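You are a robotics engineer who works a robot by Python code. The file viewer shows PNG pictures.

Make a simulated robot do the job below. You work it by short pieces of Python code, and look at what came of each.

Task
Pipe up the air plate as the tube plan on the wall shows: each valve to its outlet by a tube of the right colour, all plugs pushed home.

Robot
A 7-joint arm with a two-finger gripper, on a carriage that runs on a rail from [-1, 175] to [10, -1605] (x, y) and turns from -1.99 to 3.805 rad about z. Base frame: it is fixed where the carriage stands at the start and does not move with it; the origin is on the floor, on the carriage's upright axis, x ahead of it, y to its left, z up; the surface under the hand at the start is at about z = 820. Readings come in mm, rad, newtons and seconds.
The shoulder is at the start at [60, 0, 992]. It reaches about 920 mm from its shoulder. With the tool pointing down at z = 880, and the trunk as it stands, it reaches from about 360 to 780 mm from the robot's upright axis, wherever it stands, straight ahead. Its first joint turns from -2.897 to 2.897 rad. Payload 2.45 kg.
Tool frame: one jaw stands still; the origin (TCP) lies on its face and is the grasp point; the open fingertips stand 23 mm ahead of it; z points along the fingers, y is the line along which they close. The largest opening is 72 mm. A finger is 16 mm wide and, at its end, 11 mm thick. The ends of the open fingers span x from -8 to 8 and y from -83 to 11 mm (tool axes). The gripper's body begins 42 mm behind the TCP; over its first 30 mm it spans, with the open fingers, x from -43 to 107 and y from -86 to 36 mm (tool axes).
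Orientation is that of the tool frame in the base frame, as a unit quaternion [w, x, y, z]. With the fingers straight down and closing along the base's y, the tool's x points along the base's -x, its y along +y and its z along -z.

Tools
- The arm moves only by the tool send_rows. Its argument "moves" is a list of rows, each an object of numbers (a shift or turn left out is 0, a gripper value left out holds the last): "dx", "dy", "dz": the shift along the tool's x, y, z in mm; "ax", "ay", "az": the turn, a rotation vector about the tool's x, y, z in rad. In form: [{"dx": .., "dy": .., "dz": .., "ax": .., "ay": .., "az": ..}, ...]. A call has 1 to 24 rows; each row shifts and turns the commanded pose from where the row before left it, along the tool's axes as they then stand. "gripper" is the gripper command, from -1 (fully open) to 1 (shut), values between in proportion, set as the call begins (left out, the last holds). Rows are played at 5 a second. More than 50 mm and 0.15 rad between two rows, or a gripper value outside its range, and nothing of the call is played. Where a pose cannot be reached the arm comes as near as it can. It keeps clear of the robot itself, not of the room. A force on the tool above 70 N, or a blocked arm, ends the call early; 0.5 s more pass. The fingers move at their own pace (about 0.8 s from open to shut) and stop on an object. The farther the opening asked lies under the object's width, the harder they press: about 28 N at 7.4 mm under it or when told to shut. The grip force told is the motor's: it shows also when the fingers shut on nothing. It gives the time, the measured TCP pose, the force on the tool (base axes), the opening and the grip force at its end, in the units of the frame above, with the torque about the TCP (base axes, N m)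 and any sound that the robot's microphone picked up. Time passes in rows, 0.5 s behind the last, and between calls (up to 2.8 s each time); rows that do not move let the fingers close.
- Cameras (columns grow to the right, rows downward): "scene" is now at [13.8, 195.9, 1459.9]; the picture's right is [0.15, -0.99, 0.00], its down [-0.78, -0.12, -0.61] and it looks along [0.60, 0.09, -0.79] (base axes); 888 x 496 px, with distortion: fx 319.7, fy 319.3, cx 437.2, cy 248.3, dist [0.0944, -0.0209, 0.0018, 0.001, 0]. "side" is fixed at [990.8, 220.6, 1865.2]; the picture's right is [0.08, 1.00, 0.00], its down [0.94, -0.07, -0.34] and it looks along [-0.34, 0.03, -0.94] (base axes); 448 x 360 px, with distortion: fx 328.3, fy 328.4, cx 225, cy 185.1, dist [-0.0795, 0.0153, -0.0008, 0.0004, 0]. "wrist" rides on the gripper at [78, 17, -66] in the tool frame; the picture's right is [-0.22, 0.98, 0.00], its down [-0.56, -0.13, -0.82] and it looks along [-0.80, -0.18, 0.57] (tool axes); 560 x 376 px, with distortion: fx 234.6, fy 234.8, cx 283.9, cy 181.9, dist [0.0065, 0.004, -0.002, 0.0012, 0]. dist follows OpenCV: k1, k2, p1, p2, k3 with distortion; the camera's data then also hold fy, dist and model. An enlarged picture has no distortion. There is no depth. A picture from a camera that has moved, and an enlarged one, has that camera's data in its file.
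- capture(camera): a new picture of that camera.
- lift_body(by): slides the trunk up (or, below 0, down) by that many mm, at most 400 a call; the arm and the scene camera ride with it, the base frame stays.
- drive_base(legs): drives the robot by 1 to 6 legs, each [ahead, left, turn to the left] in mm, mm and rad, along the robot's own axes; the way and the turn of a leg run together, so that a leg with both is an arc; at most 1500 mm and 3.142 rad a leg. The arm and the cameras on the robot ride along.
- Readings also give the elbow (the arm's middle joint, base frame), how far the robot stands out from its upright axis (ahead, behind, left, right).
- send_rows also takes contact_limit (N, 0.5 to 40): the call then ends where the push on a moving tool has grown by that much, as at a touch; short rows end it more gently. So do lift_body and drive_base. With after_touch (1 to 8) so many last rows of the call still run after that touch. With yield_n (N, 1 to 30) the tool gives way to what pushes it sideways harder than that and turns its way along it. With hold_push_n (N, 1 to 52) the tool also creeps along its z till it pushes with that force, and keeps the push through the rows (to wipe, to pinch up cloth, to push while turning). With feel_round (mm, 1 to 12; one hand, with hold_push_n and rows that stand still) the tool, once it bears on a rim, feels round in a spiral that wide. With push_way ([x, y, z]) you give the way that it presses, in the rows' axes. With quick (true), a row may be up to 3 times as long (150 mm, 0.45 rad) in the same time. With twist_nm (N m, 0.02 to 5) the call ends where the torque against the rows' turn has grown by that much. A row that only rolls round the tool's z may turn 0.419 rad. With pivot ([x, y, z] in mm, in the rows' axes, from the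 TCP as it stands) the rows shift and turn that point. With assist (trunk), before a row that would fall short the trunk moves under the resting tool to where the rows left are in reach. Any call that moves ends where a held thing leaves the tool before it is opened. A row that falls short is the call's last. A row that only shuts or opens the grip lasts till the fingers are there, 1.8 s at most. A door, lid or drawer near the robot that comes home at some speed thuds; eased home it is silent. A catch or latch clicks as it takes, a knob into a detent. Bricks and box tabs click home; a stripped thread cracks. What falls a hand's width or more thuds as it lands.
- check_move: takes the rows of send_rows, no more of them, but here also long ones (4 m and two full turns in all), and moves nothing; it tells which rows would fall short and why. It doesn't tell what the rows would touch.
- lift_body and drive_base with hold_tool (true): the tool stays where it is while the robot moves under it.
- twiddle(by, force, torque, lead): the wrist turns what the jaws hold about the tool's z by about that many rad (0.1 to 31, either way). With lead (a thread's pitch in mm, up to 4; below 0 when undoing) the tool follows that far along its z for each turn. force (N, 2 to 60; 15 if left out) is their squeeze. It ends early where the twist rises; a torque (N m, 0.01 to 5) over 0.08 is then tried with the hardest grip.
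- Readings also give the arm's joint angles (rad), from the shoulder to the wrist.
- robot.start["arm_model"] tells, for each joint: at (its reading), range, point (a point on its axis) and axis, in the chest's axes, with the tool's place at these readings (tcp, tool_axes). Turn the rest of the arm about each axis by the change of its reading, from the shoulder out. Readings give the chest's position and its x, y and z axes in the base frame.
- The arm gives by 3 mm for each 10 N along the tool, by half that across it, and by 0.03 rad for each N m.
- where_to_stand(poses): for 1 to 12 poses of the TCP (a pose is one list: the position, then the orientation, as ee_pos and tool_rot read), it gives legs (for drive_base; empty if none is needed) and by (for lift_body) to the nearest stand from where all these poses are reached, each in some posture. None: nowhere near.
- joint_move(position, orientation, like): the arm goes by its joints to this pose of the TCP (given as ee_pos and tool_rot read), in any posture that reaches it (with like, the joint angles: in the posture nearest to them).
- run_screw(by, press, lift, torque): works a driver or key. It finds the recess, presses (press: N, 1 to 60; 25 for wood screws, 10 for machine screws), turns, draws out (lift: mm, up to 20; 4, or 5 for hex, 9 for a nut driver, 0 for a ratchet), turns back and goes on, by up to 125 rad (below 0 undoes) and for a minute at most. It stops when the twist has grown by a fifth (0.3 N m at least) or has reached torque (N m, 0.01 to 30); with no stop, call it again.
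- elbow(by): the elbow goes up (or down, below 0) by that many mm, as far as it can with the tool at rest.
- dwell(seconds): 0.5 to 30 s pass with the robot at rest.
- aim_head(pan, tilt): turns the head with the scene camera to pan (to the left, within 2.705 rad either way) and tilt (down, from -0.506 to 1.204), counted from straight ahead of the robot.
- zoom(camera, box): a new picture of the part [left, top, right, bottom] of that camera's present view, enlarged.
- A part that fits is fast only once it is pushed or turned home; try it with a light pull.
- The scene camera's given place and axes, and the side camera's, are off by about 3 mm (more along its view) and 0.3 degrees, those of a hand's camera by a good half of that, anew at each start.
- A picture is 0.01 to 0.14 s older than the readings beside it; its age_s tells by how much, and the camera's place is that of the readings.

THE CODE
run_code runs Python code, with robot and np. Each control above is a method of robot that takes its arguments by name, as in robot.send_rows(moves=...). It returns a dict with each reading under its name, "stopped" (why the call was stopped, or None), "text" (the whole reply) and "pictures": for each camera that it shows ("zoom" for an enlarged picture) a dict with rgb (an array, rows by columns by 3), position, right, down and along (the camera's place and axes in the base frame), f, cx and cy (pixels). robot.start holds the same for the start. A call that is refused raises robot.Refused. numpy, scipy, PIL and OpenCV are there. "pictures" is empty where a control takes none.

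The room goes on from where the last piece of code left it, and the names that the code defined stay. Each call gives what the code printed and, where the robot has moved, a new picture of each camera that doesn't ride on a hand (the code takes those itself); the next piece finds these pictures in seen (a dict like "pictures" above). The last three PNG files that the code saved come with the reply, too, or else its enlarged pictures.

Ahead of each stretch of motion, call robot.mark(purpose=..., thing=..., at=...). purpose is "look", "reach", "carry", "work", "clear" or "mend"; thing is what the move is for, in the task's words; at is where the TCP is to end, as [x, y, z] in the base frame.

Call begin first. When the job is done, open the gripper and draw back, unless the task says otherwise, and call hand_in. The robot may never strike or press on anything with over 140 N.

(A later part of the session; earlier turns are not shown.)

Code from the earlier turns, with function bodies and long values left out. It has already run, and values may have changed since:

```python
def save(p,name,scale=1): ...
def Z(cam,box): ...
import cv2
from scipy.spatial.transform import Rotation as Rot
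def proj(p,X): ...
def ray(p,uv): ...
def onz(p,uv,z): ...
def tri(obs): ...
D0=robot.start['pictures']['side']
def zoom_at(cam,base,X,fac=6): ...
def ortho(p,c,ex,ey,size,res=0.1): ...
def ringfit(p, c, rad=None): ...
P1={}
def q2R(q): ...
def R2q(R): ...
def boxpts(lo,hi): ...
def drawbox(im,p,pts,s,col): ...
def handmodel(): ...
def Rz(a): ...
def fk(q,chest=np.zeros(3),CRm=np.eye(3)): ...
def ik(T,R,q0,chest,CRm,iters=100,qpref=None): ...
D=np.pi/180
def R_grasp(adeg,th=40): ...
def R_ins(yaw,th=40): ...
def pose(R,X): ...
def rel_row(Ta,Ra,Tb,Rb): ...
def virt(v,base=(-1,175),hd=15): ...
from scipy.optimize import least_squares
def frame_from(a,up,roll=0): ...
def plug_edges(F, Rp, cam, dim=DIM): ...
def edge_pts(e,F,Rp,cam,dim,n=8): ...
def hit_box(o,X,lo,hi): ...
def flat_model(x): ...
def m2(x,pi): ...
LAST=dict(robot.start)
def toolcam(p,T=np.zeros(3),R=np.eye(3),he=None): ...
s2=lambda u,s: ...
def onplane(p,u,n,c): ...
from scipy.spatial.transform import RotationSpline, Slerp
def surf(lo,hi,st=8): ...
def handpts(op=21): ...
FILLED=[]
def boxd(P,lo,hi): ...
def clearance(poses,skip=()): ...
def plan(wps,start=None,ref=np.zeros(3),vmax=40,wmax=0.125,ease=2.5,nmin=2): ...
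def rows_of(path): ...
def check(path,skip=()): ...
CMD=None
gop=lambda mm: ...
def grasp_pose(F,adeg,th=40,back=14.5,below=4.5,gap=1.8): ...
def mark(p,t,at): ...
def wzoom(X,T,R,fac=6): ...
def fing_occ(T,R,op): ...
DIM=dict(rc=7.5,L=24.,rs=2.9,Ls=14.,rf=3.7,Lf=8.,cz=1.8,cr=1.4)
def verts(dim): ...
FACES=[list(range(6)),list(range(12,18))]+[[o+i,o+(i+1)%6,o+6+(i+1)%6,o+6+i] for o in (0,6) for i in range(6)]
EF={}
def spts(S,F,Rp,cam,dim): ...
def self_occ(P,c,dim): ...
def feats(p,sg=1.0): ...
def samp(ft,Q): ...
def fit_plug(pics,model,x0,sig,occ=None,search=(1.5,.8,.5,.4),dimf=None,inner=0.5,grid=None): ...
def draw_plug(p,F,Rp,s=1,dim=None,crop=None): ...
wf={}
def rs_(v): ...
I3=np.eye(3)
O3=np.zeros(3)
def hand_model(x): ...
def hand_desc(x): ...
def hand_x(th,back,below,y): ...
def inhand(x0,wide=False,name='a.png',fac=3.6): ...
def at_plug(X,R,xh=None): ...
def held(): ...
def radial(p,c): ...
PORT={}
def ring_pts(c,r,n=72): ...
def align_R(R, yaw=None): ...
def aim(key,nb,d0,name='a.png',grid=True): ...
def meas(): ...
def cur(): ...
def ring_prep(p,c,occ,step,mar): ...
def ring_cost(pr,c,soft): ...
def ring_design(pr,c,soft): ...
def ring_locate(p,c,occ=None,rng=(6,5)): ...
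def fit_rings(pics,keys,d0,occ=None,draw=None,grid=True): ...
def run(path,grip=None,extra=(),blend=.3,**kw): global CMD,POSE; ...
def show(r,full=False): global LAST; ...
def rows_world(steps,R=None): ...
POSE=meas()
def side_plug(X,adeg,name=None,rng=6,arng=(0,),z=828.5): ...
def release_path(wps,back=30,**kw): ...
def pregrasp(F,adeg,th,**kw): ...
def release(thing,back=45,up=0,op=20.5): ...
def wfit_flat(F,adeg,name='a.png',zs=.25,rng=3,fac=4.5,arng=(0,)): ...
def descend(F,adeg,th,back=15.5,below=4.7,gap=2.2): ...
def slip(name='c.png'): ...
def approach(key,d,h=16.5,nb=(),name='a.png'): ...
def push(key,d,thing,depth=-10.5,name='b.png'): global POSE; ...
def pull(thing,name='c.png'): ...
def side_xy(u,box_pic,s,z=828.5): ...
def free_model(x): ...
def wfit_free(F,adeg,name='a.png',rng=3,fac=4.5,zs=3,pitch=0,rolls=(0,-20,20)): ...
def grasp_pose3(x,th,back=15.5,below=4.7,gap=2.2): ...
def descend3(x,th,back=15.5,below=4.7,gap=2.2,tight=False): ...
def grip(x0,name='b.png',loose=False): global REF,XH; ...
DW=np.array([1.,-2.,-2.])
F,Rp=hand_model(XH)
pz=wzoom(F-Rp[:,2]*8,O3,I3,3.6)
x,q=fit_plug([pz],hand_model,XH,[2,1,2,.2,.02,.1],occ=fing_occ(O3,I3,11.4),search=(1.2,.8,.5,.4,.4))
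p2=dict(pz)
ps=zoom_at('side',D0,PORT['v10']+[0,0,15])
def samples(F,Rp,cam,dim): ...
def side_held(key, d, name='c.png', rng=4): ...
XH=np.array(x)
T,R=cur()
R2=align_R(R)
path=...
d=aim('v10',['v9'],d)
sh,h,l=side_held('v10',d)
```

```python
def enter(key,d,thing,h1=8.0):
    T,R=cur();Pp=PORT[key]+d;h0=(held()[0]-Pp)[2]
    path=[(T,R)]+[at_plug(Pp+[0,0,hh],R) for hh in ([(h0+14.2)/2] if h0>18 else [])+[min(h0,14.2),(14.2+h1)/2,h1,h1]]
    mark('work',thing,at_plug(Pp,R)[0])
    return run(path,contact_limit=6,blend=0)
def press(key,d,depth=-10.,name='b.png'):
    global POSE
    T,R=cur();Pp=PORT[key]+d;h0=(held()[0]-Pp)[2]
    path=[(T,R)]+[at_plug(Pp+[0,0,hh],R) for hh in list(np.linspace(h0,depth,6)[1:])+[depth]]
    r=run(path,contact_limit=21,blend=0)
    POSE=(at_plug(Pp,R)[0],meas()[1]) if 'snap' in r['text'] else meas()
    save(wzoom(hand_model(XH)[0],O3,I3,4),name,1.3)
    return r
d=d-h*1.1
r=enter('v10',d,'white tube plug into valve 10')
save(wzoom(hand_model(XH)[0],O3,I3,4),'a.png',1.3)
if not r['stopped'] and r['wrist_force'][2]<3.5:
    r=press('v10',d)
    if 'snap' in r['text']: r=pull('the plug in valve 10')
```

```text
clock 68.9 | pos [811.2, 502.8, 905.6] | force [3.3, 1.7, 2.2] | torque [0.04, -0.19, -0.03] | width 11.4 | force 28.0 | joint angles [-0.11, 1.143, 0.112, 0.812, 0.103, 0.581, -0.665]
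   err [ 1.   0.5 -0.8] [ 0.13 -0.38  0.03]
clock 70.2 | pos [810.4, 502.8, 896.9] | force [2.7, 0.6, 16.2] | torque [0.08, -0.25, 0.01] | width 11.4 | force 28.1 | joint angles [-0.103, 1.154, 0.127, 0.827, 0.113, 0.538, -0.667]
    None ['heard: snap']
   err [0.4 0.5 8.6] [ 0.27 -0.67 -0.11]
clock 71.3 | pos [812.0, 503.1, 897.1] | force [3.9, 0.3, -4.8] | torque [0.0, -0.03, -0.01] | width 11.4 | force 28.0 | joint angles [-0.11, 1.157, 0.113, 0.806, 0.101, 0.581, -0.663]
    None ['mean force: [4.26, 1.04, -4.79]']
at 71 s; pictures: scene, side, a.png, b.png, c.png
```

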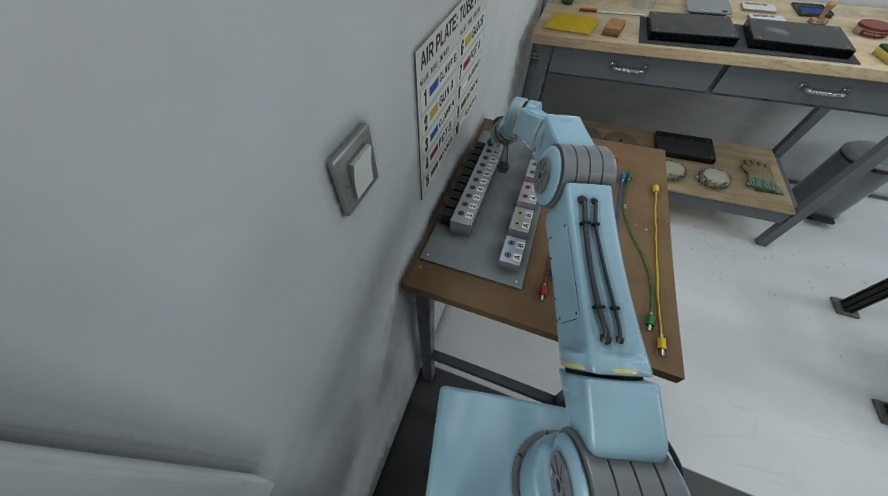

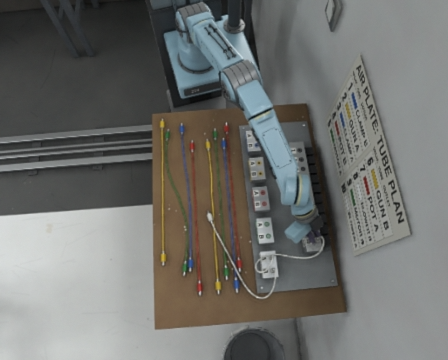

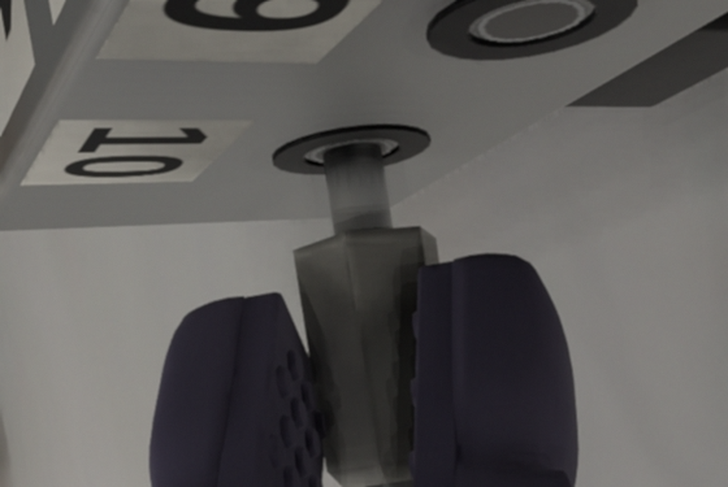

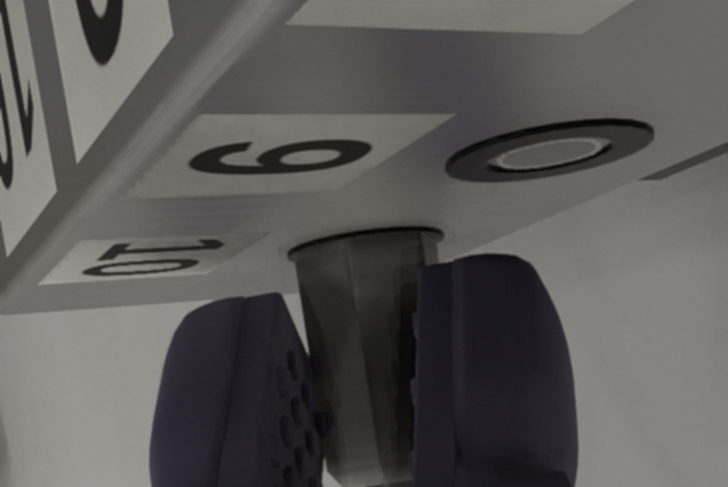

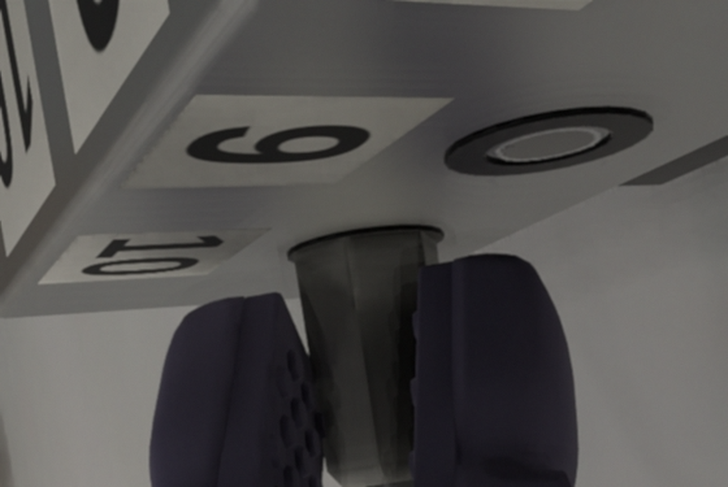

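```python
FILLED.append('v10')
F9,a9=side_plug([408,62],172,'c.png',arng=(-8,-4,0,4,8))
TH=40
Tp,Rg,Tg=pregrasp(F9,a9,TH,back=15.5,below=4.7)
r=release('second white tube in valve 10')
T,R=cur();Rm=Slerp([0,1],Rot.from_matrix(np.array([R,Rg])))
path=plan([(np.array([715,405,1000.]),Rm(.15).as_matrix()),(np.array([530,150,965.]),Rm(.78).as_matrix()),(Tp,Rg)],ref=np.array([0,-7,20.]),ease=2);path.append(path[-1])
check(path)
mark('reach','green tube, near plug',Tg)
r=run(path)
F9,a9=wfit_flat(F9,a9)
save(Z('side',[140,100,330,330]),'b.png',2.5)
```

```text
side plug [399.7  59.2 828.5] 173.1 (0.09, 71)
clock 73.7 | pos [786.2, 488.0, 933.5] | force [-0.3, 0.5, 0.2] | torque [0.03, 0.0, -0.02] | width 21.0 | force 0.1 | joint angles [-0.077, 1.009, 0.145, 1.019, 0.124, 0.504, -0.665]
   err [1.9 2.5 2.2] [-0.25  1.06  0.06]
rows 20 clear {'fing': (27.8, 'table'), 'fing_p': (26.3, 'v10'), 'body': (43.4, 'table'), 'body_p': (84.1, 'v10'), 'cam': (51.9, 'manif'), 'cam_p': (146.4, 'v10')} | every row is in reach
clock 77.9 | pos [446.1, 60.8, 874.8] | force [-0.3, 0.3, 0.5] | torque [-0.01, 0.0, -0.03] | width 21.0 | force 0.2 | joint angles [0.298, 0.853, -0.248, 1.695, -0.538, 1.768, -0.78]
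   err [ 0.7 -2.4  6.1] [-0.13  0.01  0.34]
  wrist plug [397.4  59.  826.4] 173.0 (0.028, 67)  free z [397.2  59.  826.1] (0.031, 66)
at 78 s; pictures: scene, side, c.png, a.png, b.png
```

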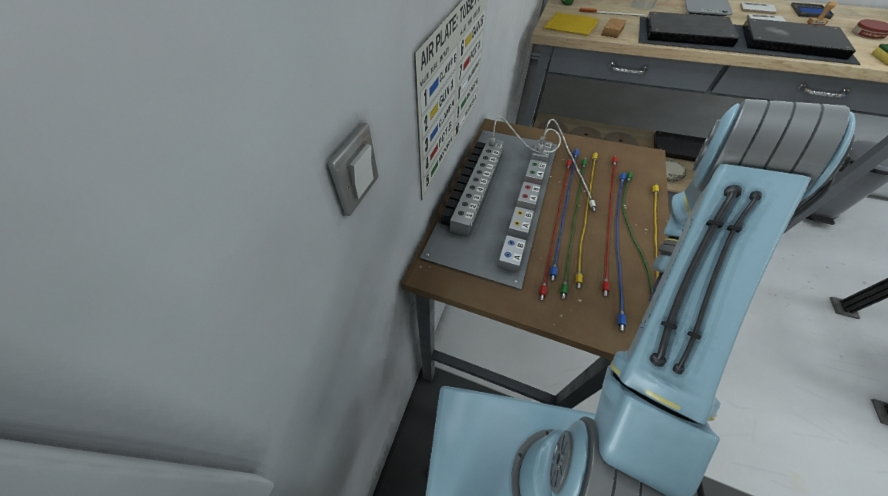

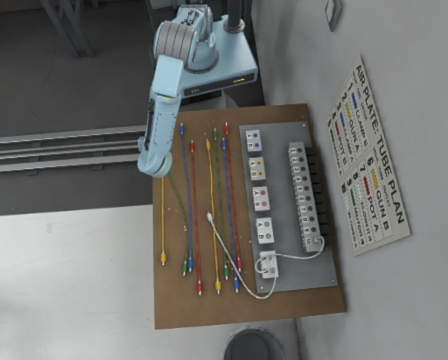

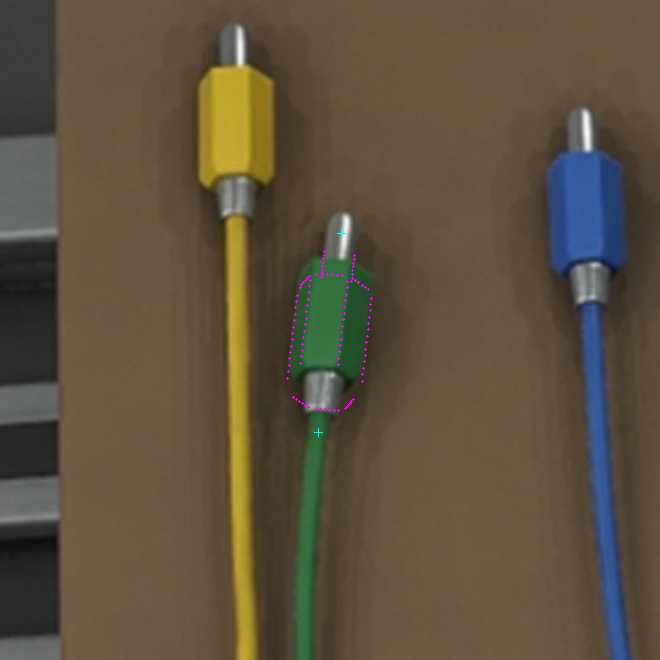

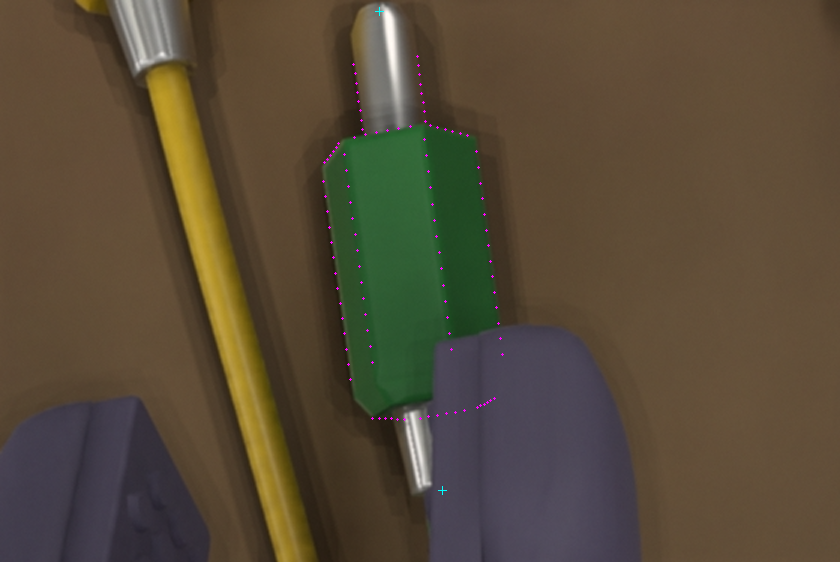

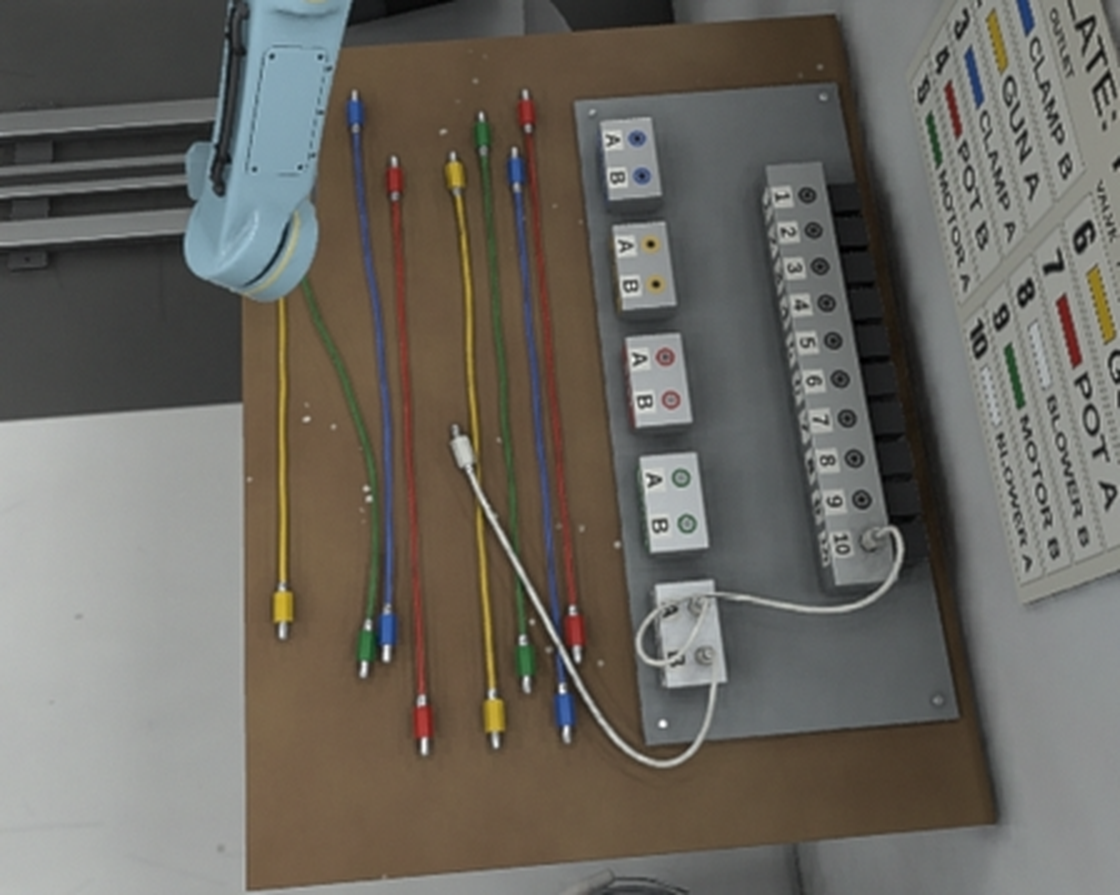

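```python
def pull(thing,name='c.png',extra=3.5):
    global POSE
    f=LAST['wrist_force'][2];T,R=cur();up=(POSE[0][2]-CMD[0][2])+extra
    mark('work','light pull on '+thing,T)
    r=robot.send_rows(moves=rows_world([[0,0,up/3]]*3)+[{},{}]);show(r)
    POSE=(CMD[0]+[0,0,up],CMD[1])
    if name: save(wzoom(hand_model(XH)[0],O3,I3,4),name,1.3)
    return r
T,R=cur();a=np.array([np.cos(a9*D),np.sin(a9*D),0]);l=np.cross([0,0,1],a)
pz=wzoom(F9-a*15,T,R,3)
im=ortho(pz,np.r_[F9[:2],822]-a*12,-l,-a,(70,60),.1)
for k in range(-30,31,10): cv2.line(im,(350+k*10,0),(350+k*10,600),(255,255,255),1)
cv2.line(im,(0,335),(700,335),(255,0,0),1)
save(im,'a.png')
```

```text
at 78 s; pictures: a.png
```

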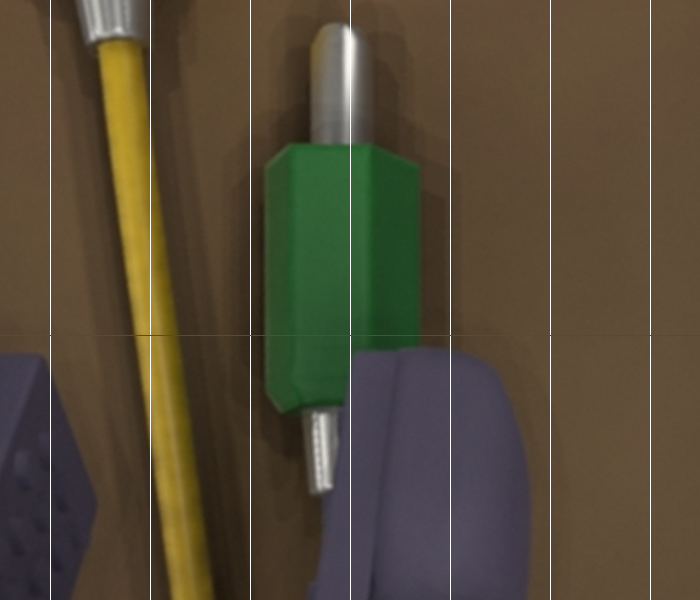

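```python
def descend(F,adeg,th,back=15.5,below=4.7,gap=2.2,op=None):
    Tg,Rg,a=grasp_pose(F,adeg,th,back=back,below=below,gap=gap)
    T,R=cur();path=plan([(Tg,Rg)],vmax=12,ease=1.5);path.append(path[-1])
    r=run(path,contact_limit=5,grip=None if op is None else gop(op),blend=.2)
    T,R=cur();at=R.T@a
    x0=hand_x(np.arctan2(at[0],at[2])/D,back,below,-7.5-gap)
    pz=wzoom(hand_model(x0)[0]-hand_model(x0)[1][:,2]*8,O3,I3,3.6)
    x,q=fit_plug([pz],hand_model,x0,[3,3,3,.004,.05,.01],occ=fing_occ(O3,I3,r['gripper_width']),grid=[(1,np.arange(-2,2.1,1)),(2,np.arange(-3,3.1,1))]);print('  between',hand_desc(x),q)
    save(draw_plug(pz,*hand_model(x),s=1.2),'a.png')
    return x
x=descend(F9,a9,TH,gap=1.4,op=17.6)
```

```text
clock 80.3 | pos [429.0, 65.7, 843.7] | force [0.7, -0.1, 1.3] | torque [-0.06, 0.03, 0.03] | width 17.7 | force 0.3 | joint angles [0.284, 0.887, -0.267, 1.761, -0.459, 1.644, -0.737]
    stopped in row 6: the force on the tool changed by as much as was asked; the commanded pose now lies on the row's line, as far along as the tool got ["stopped in row 6: the force on the tool changed by as much as was asked; the commanded pose now lies on the row's line, as far along as the tool got"]
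   err [2.8 1.3 1. ] [-0.23 -0.09  0.02]
  between back 19.29 below -1.05 y -8.66 th 40.15 side -3.48 roll 0.6 (0.076, 56)
at 80 s; pictures: scene, side, a.png
```

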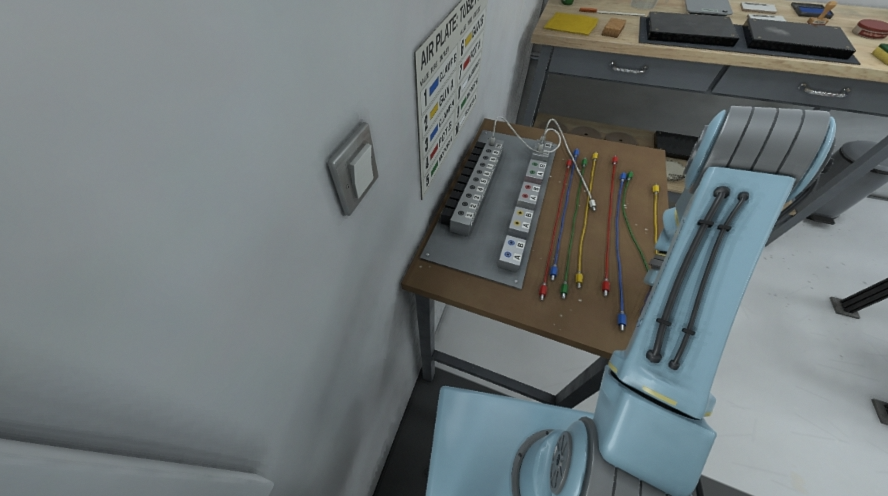

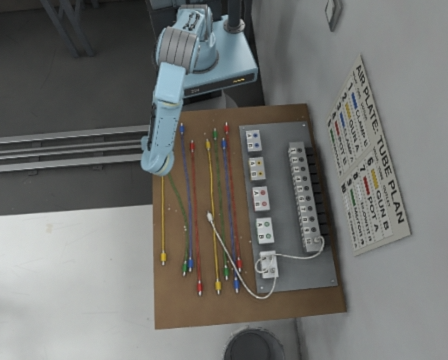

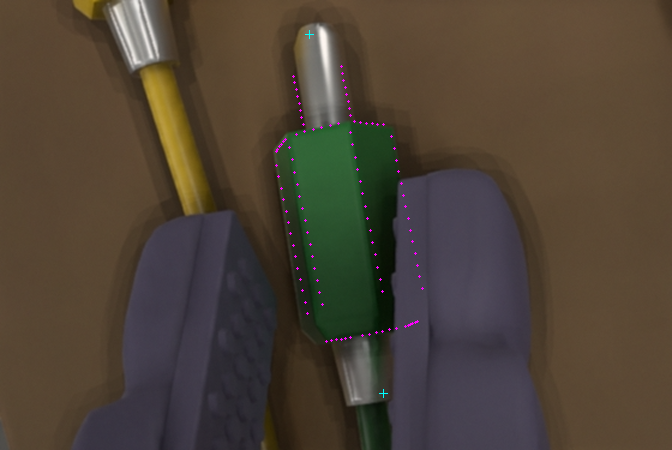

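```python
DIM.update(rt=1.95,re=2.95,Ls=13.0,Lf=8.0)
_samples=samples;_spts=spts
def samples(F,Rp,cam,dim):
    S=_samples(F,Rp,cam,dim);c=Rp.T@(cam-F)
    if c[2]<-.6*np.linalg.norm(c): return S
    return np.vstack([S,[(0,0,t,3) for t in np.linspace(-.7,.7,7)],[(0,0,t,4) for t in np.linspace(-.8,.8,7)]])
def spts(S,F,Rp,cam,dim):
    X,Tn,P=_spts(S,F,Rp,cam,dim);c=Rp.T@(cam-F);ph=np.arctan2(c[1],c[0])
    for k,r,z in ((3,dim['rt'],dim['Ls']),(4,dim['re'],-dim['L']-dim['Lf'])):
        m=S[:,3]==k;t=ph+S[m,2]+(np.pi if k==3 and c[2]>z else 0)
        P[m]=np.c_[r*np.cos(t),r*np.sin(t),0*t+z];Tn[m]=np.c_[-np.sin(t),np.cos(t),0*t]@Rp.T
    return F+P@Rp.T,Tn,P
WF=np.array([[1,1,.22],[.3,.3,1],[1,1,.22],[1,1,.4],[1,1,.6]])
def fit_plug(pics,model,x0,sig,occ=None,search=(1.5,.8,.5,.4),dimf=None,inner=0.5,grid=None):
    x=np.array(x0,float);x0=np.array(x0,float);sig=np.array(sig,float);fts=[feats(p) for p in pics]
    gd=lambda x:dimf(x) if dimf else DIM
    def geom(x,pi):
        p=pics[pi];F,Rp=model(x);cam=p['position'];dim=gd(x);S=samples(F,Rp,cam,dim);X,t,P=spts(S,F,Rp,cam,dim)
        uv=proj(p,X);tv=proj(p,X+.2*t)-uv;tv/=np.linalg.norm(tv,axis=1)[:,None];H,W=p['rgb'].shape[:2]
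        ok=(~self_occ(P,Rp.T@(cam-F),dim)|(S[:,3]>=3))&(uv[:,0]>5)&(uv[:,0]<W-5)&(uv[:,1]>5)&(uv[:,1]<H-5)
        if occ: ok&=~occ(cam,X)
        return S,uv,tv,np.stack([-tv[:,1],tv[:,0]],1),ok,p['f']/((F-cam)@p['along'])
    if grid:
        import itertools
        best=(-1,x)
        for dv in itertools.product(*[g for _,g in grid]):
            xx=x0.copy()
            for (i,_),v in zip(grid,dv): xx[i]+=v
            sc=0
            for pi in range(len(pics)):
                S,uv,tv,nv,ok,ppm=geom(xx,pi);h=max(.7*ppm,1.5)
                g=np.linalg.norm((samp(fts[pi],uv+h*nv)-samp(fts[pi],uv-h*nv))*WF[S[:,3].astype(int)],axis=1)
                sc+=(np.minimum(g,np.where(S[:,3]==1,.15,.5))*ok).sum()/max(ok.sum(),.6*len(ok))
            if sc>best[0]: best=(sc,xx)
        x=best[1]
    for sr in search:
        M=[]
        for pi in range(len(pics)):
            S,uv,tv,nv,ok,ppm=geom(x,pi);k=S[:,3].astype(int)
            if sr>1: ok&=k!=1
            h=max(sr*ppm,2.5)+.5;s=np.arange(-h,h+.01,.25)
            g=sum(samp(fts[pi],uv[:,None]+s[None,:,None]*nv[:,None]+w*tv[:,None]) for w in (-.3*ppm,0,.3*ppm))/3
            gm=np.linalg.norm((g[:,6:]-g[:,:-6])*WF[k][:,None],axis=-1);ss=s[3:-3]
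            j=(gm*np.exp(-.5*(ss/(1.2*h))**2)).argmax(1);gj=gm[np.arange(len(j)),j]
            ok&=(j>0)&(j<len(ss)-1)&(gj>.012)
            M.append((pi,S[ok],(uv+ss[j][:,None]*nv)[ok],nv[ok],(np.minimum(gj/.04,1)*np.array([1,inner,.6,1,1])[k])[ok],ppm))
        def res(x):
            F,Rp=model(x)
            return np.concatenate([w*((proj(pics[pi],spts(S,F,Rp,pics[pi]['position'],gd(x))[0])-m)*nv).sum(1)/ppm/.12 for pi,S,m,nv,w,ppm in M])
        c2=max(1,sr*2)
        def f(x):
            rr=res(x);return np.r_[np.sign(rr)*np.sqrt(2*c2**2*np.log1p(.5*(rr/c2)**2)),(x-x0)/sig]
        x=least_squares(f,x,x_scale=np.minimum(sig,1),max_nfev=20).x
    r=res(x);return x,(round(float(np.median(np.abs(r))*.12),3),len(r))
# calibrate the sizes on the plugs that lay flat under the first hand picture
Tc,Rc=np.array([446.5,182.6,876.2]),R_grasp(180,50)
for k in ['g3','b7','b2','g9','w5','y4']:
    p=dict(wf[k][0]);x0=wf[k][1]
    df=lambda x:dict(DIM,rc=x[4],L=x[5],Ls=x[6],Lf=x[7],cr=x[8])
    xx,q=fit_plug([p],flat_model,[*x0[:4],7.5,24,13,8,1.0],[5,5,.01,.1,.5,1,1,1,.5],dimf=df,occ=fing_occ(Tc-[0,1,0],Rc,20),search=(1,.6,.4,.4));print(k,xx.round(2),q)
```

```text
code20:29: RuntimeWarning: invalid value encountered in divide
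  return F+P@Rp.T,(Tn/np.linalg.norm(Tn,axis=1)[:,None])@Rp.T,P
g3 [408.49 226.74 825.5    3.14   7.41  23.88  13.     8.12   1.02] (0.046, 114)
b7 [378.51 109.59 825.5    3.16   7.63  23.73  13.01   8.19   0.85] (0.025, 92)
b2 [448.26 254.85 825.5    3.14   7.59  23.74  12.83   8.24   1.16] (0.019, 132)
g9 [409.51  59.35 825.5    3.14   7.43  23.76  13.05   8.22   1.37] (0.042, 122)
w5 [408.63 171.05 825.5    3.15   7.63  24.06  12.92   7.36   1.05] (0.017, 95)
y4 [448.4  199.06 825.5    3.15   7.21  23.8   12.82   8.23   1.56] (0.045, 122)
at 80 s; pictures: none, as the robot has not moved
```

```python
import warnings;warnings.filterwarnings('ignore')
DIM.update(L=23.85,Lf=8.17,Ls=12.97,cr=1.15)
def between(x0,name='a.png',ths=.004,rs=.01):
    pz=wzoom(hand_model(x0)[0]-hand_model(x0)[1][:,2]*9,O3,I3,3.4);up=np.array([np.cos(x0[3]),0,-np.sin(x0[3])]);a=hand_model(x0)[1][:,2]
    mdl=lambda v:hand_model(np.r_[x0[:3]+a*v[0]+up*v[2]+[0,v[1],0],v[3:]])
    v,q=fit_plug([pz],mdl,np.r_[0,0,0,x0[3:]],[5,3,3,ths,.05,rs],occ=fing_occ(O3,I3,LAST['gripper_width']),grid=[(0,np.arange(-4.5,4.6,.75)),(1,np.arange(-2.25,2.3,.75)),(2,[-3,0])],search=(1.2,.8,.6,.4,.4))
    x=np.r_[x0[:3]+a*v[0]+up*v[2]+[0,v[1],0],v[3:]];print('  between',hand_desc(x),q)
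    if name: save(draw_plug(pz,*hand_model(x),s=1.3),name)
    return x
x=between(hand_x(40,16.5,2.5,-8.9))
```

```text
between back 17.96 below 2.86 y -8.28 th 40.15 side -0.30 roll 0.5 (0.02, 87)
at 80 s; pictures: a.png
```

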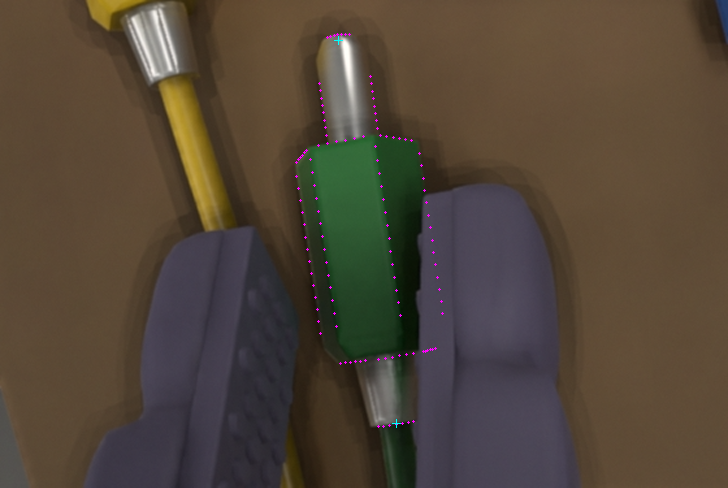

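```python
T,R=cur();a=R@hand_model(x)[1][:,2];y=R[:,1]
path=[(T,R),(T+y*2.6+a*2.2+[0,0,-.2],R),(T+y*2.6+a*2.2+[0,0,-1.6],R),(T+y*2.6+a*2.2+[0,0,-1.6],R)]
r=run(path,contact_limit=6,blend=0)
x=between(hand_x(40,15.8,4.2,-10.3))
```

```text
clock 81.5 | pos [426.3, 66.6, 844.1] | force [-0.7, 0.3, 2.0] | torque [-0.07, 0.03, 0.0] | width 17.9 | force 0.8 | joint angles [0.279, 0.885, -0.269, 1.768, -0.457, 1.639, -0.728]
    stopped in row 3: the force on the tool changed by as much as was asked; the commanded pose now lies on the row's line, as far along as the tool got ["stopped in row 3: the force on the tool changed by as much as was asked; the commanded pose now lies on the row's line, as far along as the tool got"]
   err [-0.8 -1.9  2. ] [-0.29  0.17 -0.11]
  between back 16.31 below 2.92 y -10.29 th 40.10 side 0.04 roll 0.2 (0.023, 79)
at 82 s; pictures: scene, side, a.png
```

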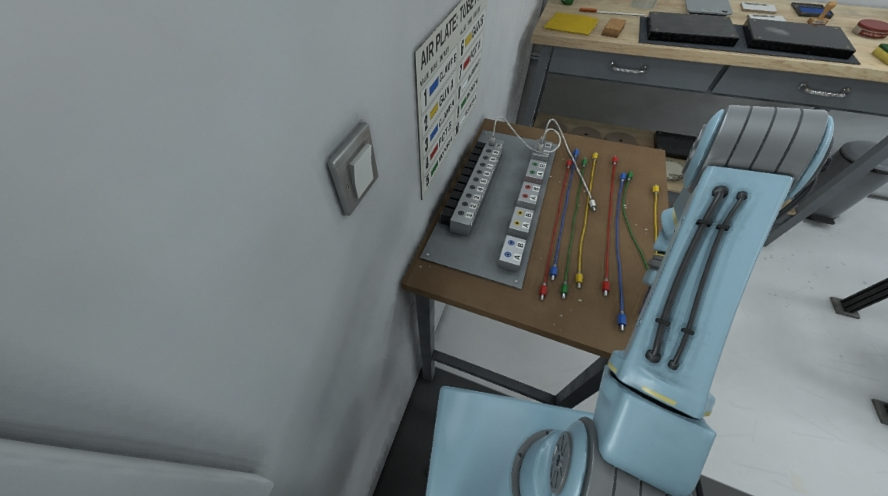

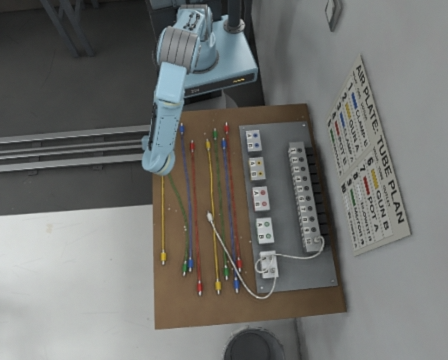

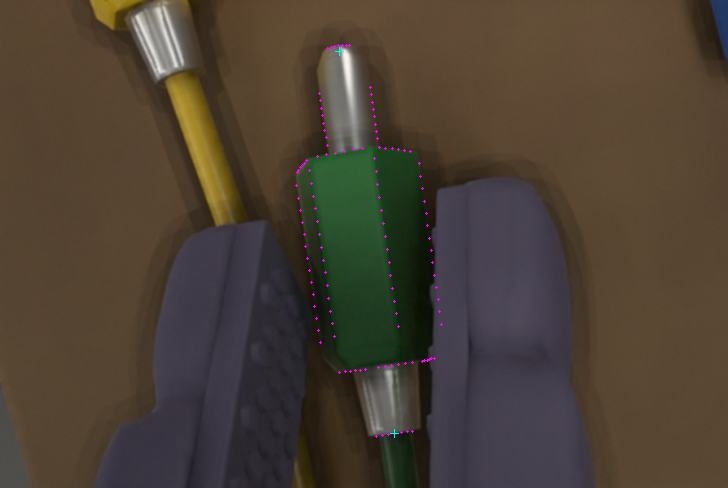

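```python
def grip(x0,name='b.png',loose=False):
    global XH,REF
    r=robot.send_rows(moves=[{}],gripper=1);show(r)
    wdt=r['gripper_width'];xx=np.array(x0,float);xx[1]=-(wdt/2+.25);xx[4]=0
    F,Rp=hand_model(xx);pz=wzoom(F-Rp[:,2]*9,O3,I3,3.4);best=None
    for ro in ([xx[5]] if abs(xx[5])<3*D and wdt>13.1 else [xx[5],15*D,30*D,-15*D]):
        xx[5]=ro
        x,q=fit_plug([pz],hand_model,xx,[1.5,.6,1.5,.03 if loose else .005,.01,.1],occ=fing_occ(O3,I3,wdt),grid=[(1,np.arange(-1,1.1,.5)),(2,np.arange(-1.5,1.6,.5))],search=(1,.7,.5,.4))
        print('  gripped',hand_desc(x),q)
        if best is None or q[0]/q[1]**2<best[0]: best=(q[0]/q[1]**2,x)
    XH=best[1];REF=pz
    save(draw_plug(pz,*hand_model(XH),s=1.2),name)
def slip(name='c.png',ths=.01):
    F,Rp=hand_model(XH);pz=wzoom(F-Rp[:,2]*9,O3,I3,3.4)
    x,q=fit_plug([pz],hand_model,XH,[1,.4,1,ths,.01,.1],occ=fing_occ(O3,I3,LAST['gripper_width']),search=(.8,.5,.4))
    print('  now',hand_desc(x),q)
    p2=dict(pz);p2['rgb']=np.clip(pz['rgb']*(140/np.percentile(pz['rgb'],75)),0,255).astype(np.uint8)
    if name: save(draw_plug(p2,*hand_model(XH),s=1.3),name)
    return x
grip(x)
```

```text
clock 82.3 | pos [426.8, 66.2, 845.0] | force [-0.4, -2.3, 2.4] | torque [-0.1, 0.05, 0.02] | width 13.5 | force 27.8 | joint angles [0.279, 0.885, -0.269, 1.768, -0.459, 1.639, -0.726]
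    None ['mean force: [0.15, -1.19, 2.75]']
  gripped back 16.59 below 3.21 y -7.24 th 40.20 side -0.42 roll 0.0 (0.028, 67)
at 82 s; pictures: scene, side, b.png
```

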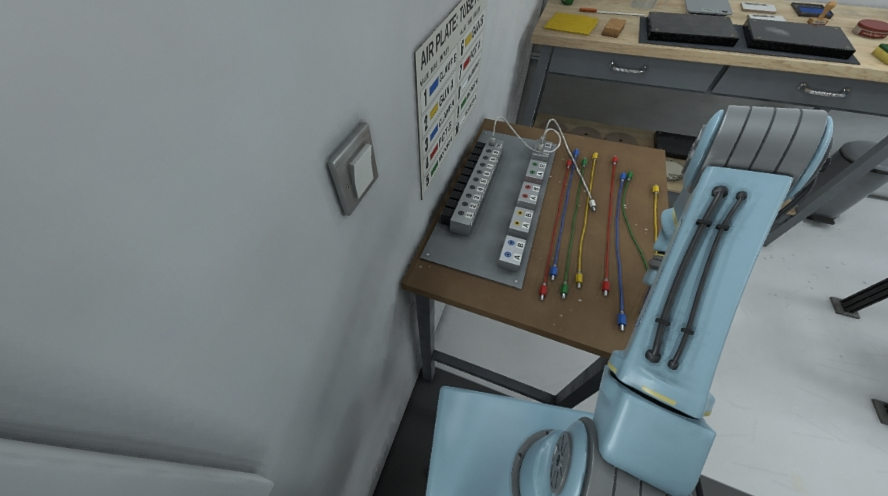

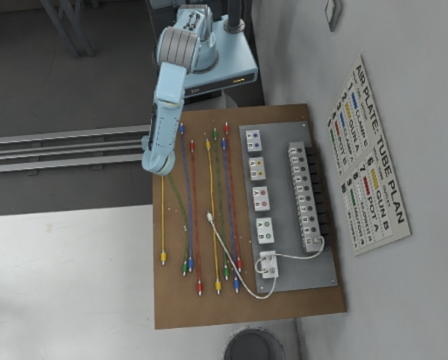

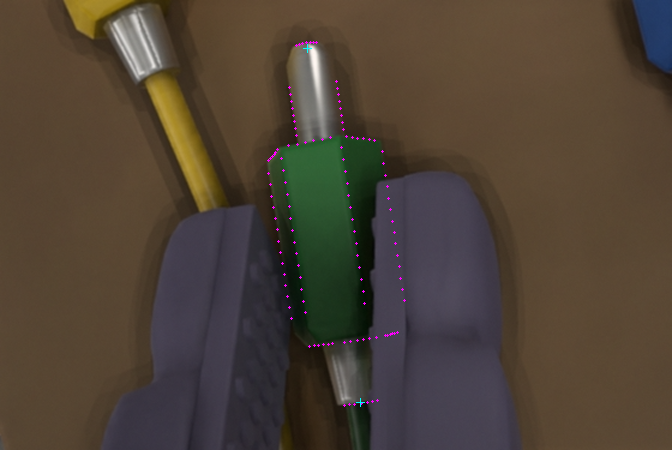

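```python
def carry_first(key,top,yaw,thing,lift_via=None,mids=None,vmax=34):
    F0,_=held();T,R=cur();th=XH[3]/D;Rt=R_ins(4,th);Rm=Slerp([0,1],Rot.from_matrix(np.array([R,Rt])));top=np.array(top,float)
    via=lift_via if lift_via is not None else [F0[0]+10,F0[1]+.15*(top[1]-F0[1]),1020]
    wps=[at_plug(F0+[0,0,45],Rm(.08).as_matrix()),at_plug(via,Rm(.58).as_matrix()),at_plug([top[0]-12,top[1]-.3*(top[1]-F0[1]),top[2]-25],Rm(.95).as_matrix()),at_plug(top,Rt)]
    p1=plan(wps,ref=hand_model(XH)[0],vmax=30,wmax=.115)
    Rw=align_R(R_ins(yaw,th));Pp=PORT[key]+DW;Rm=Slerp([0,1],Rot.from_matrix(np.array([Rt,Rw])))
    v=Pp-top;v[2]=0;u=v/np.linalg.norm(v)
    if mids is None: mids=[top+[70,35,-42],top+v*[.53,.36,0]+[0,0,-92],top+v*[.83,.7,0]+[0,0,-190]]
    wps=[at_plug(m,Rm((i+1)/(len(mids)+.5)).as_matrix()) for i,m in enumerate(mids)]+[at_plug(Pp-u*9+[0,0,75],Rw),at_plug(Pp+[0,0,24],Rw)]
    p2=plan(wps,start=p1[-1],ref=hand_model(XH)[0],vmax=vmax,wmax=.115);p2.append(p2[-1])
    check(p1+p2[1:]);print('  final',clearance([at_plug(Pp+[0,0,-1],Rw)]),len(p1)-1,len(p2)-1)
    return p1,p2
def run2(p1,p2,thing):
    mark('carry',thing,p2[-1][0]);r=run(p1,blend=0)
    if r['stopped']: return r
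    return run(p2)
p1,p2=carry_first('gB',[445,168,1208],8,'')
r=run2(p1,p2,'green tube to MOTOR B')
d=aim('gB',['gA'],DW);x=slip()
sh,h,l=side_held('gB',d,name='d.png')
save(Z('side',[140,100,330,330]),'b.png',2.5)
```

```text
rows 39 clear {'fing': (3.1, 'table'), 'fing_p': (57.3, 'wA'), 'body': (18.6, 'table'), 'body_p': (100.2, 'wA'), 'cam': (34.3, 'rblk'), 'cam_p': (180.4, 'wA')} | every row is in reach
  final {'fing': (2.8, 'gblk'), 'fing_p': (55.5, 'wA'), 'body': (46.0, 'gblk'), 'body_p': (85.7, 'wA'), 'cam': (9.3, 'rblk'), 'cam_p': (179.8, 'wA')} 19 20
clock 86.6 | pos [427.5, 172.6, 1237.6] | force [0.0, -0.2, -0.4] | torque [0.0, 0.05, 0.0] | width 13.5 | force 28.3 | joint angles [0.194, -0.274, -0.07, 2.012, -0.105, 0.826, -0.407]
   err [ 0.7 -1.5  0.7] [0.31 0.03 0.15]
clock 90.8 | pos [783.0, 372.9, 909.8] | force [0.7, 0.3, -0.3] | torque [0.01, 0.0, 0.02] | width 13.5 | force 28.2 | joint angles [-0.117, 0.925, -0.093, 1.271, -0.141, 0.288, 0.143]
   err [-0.3 -0.   1.7] [ 0.15 -0.18  0.15]
  d [ 2.   -1.6  -3.15] (1.268, [0.88, 0.91]) F-port [-0.98 -0.27 25.72] axis [ 0.003  0.003 -1.   ]
  now back 16.71 below 1.85 y -7.45 th 40.23 side -0.54 roll -2.9 (0.05, 70)
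  overhead: along 0.62 lateral 0.74 (shift 1.63 0.86) (0.247, 40)
at 91 s; pictures: scene, side, c.png, d.png, b.png
```

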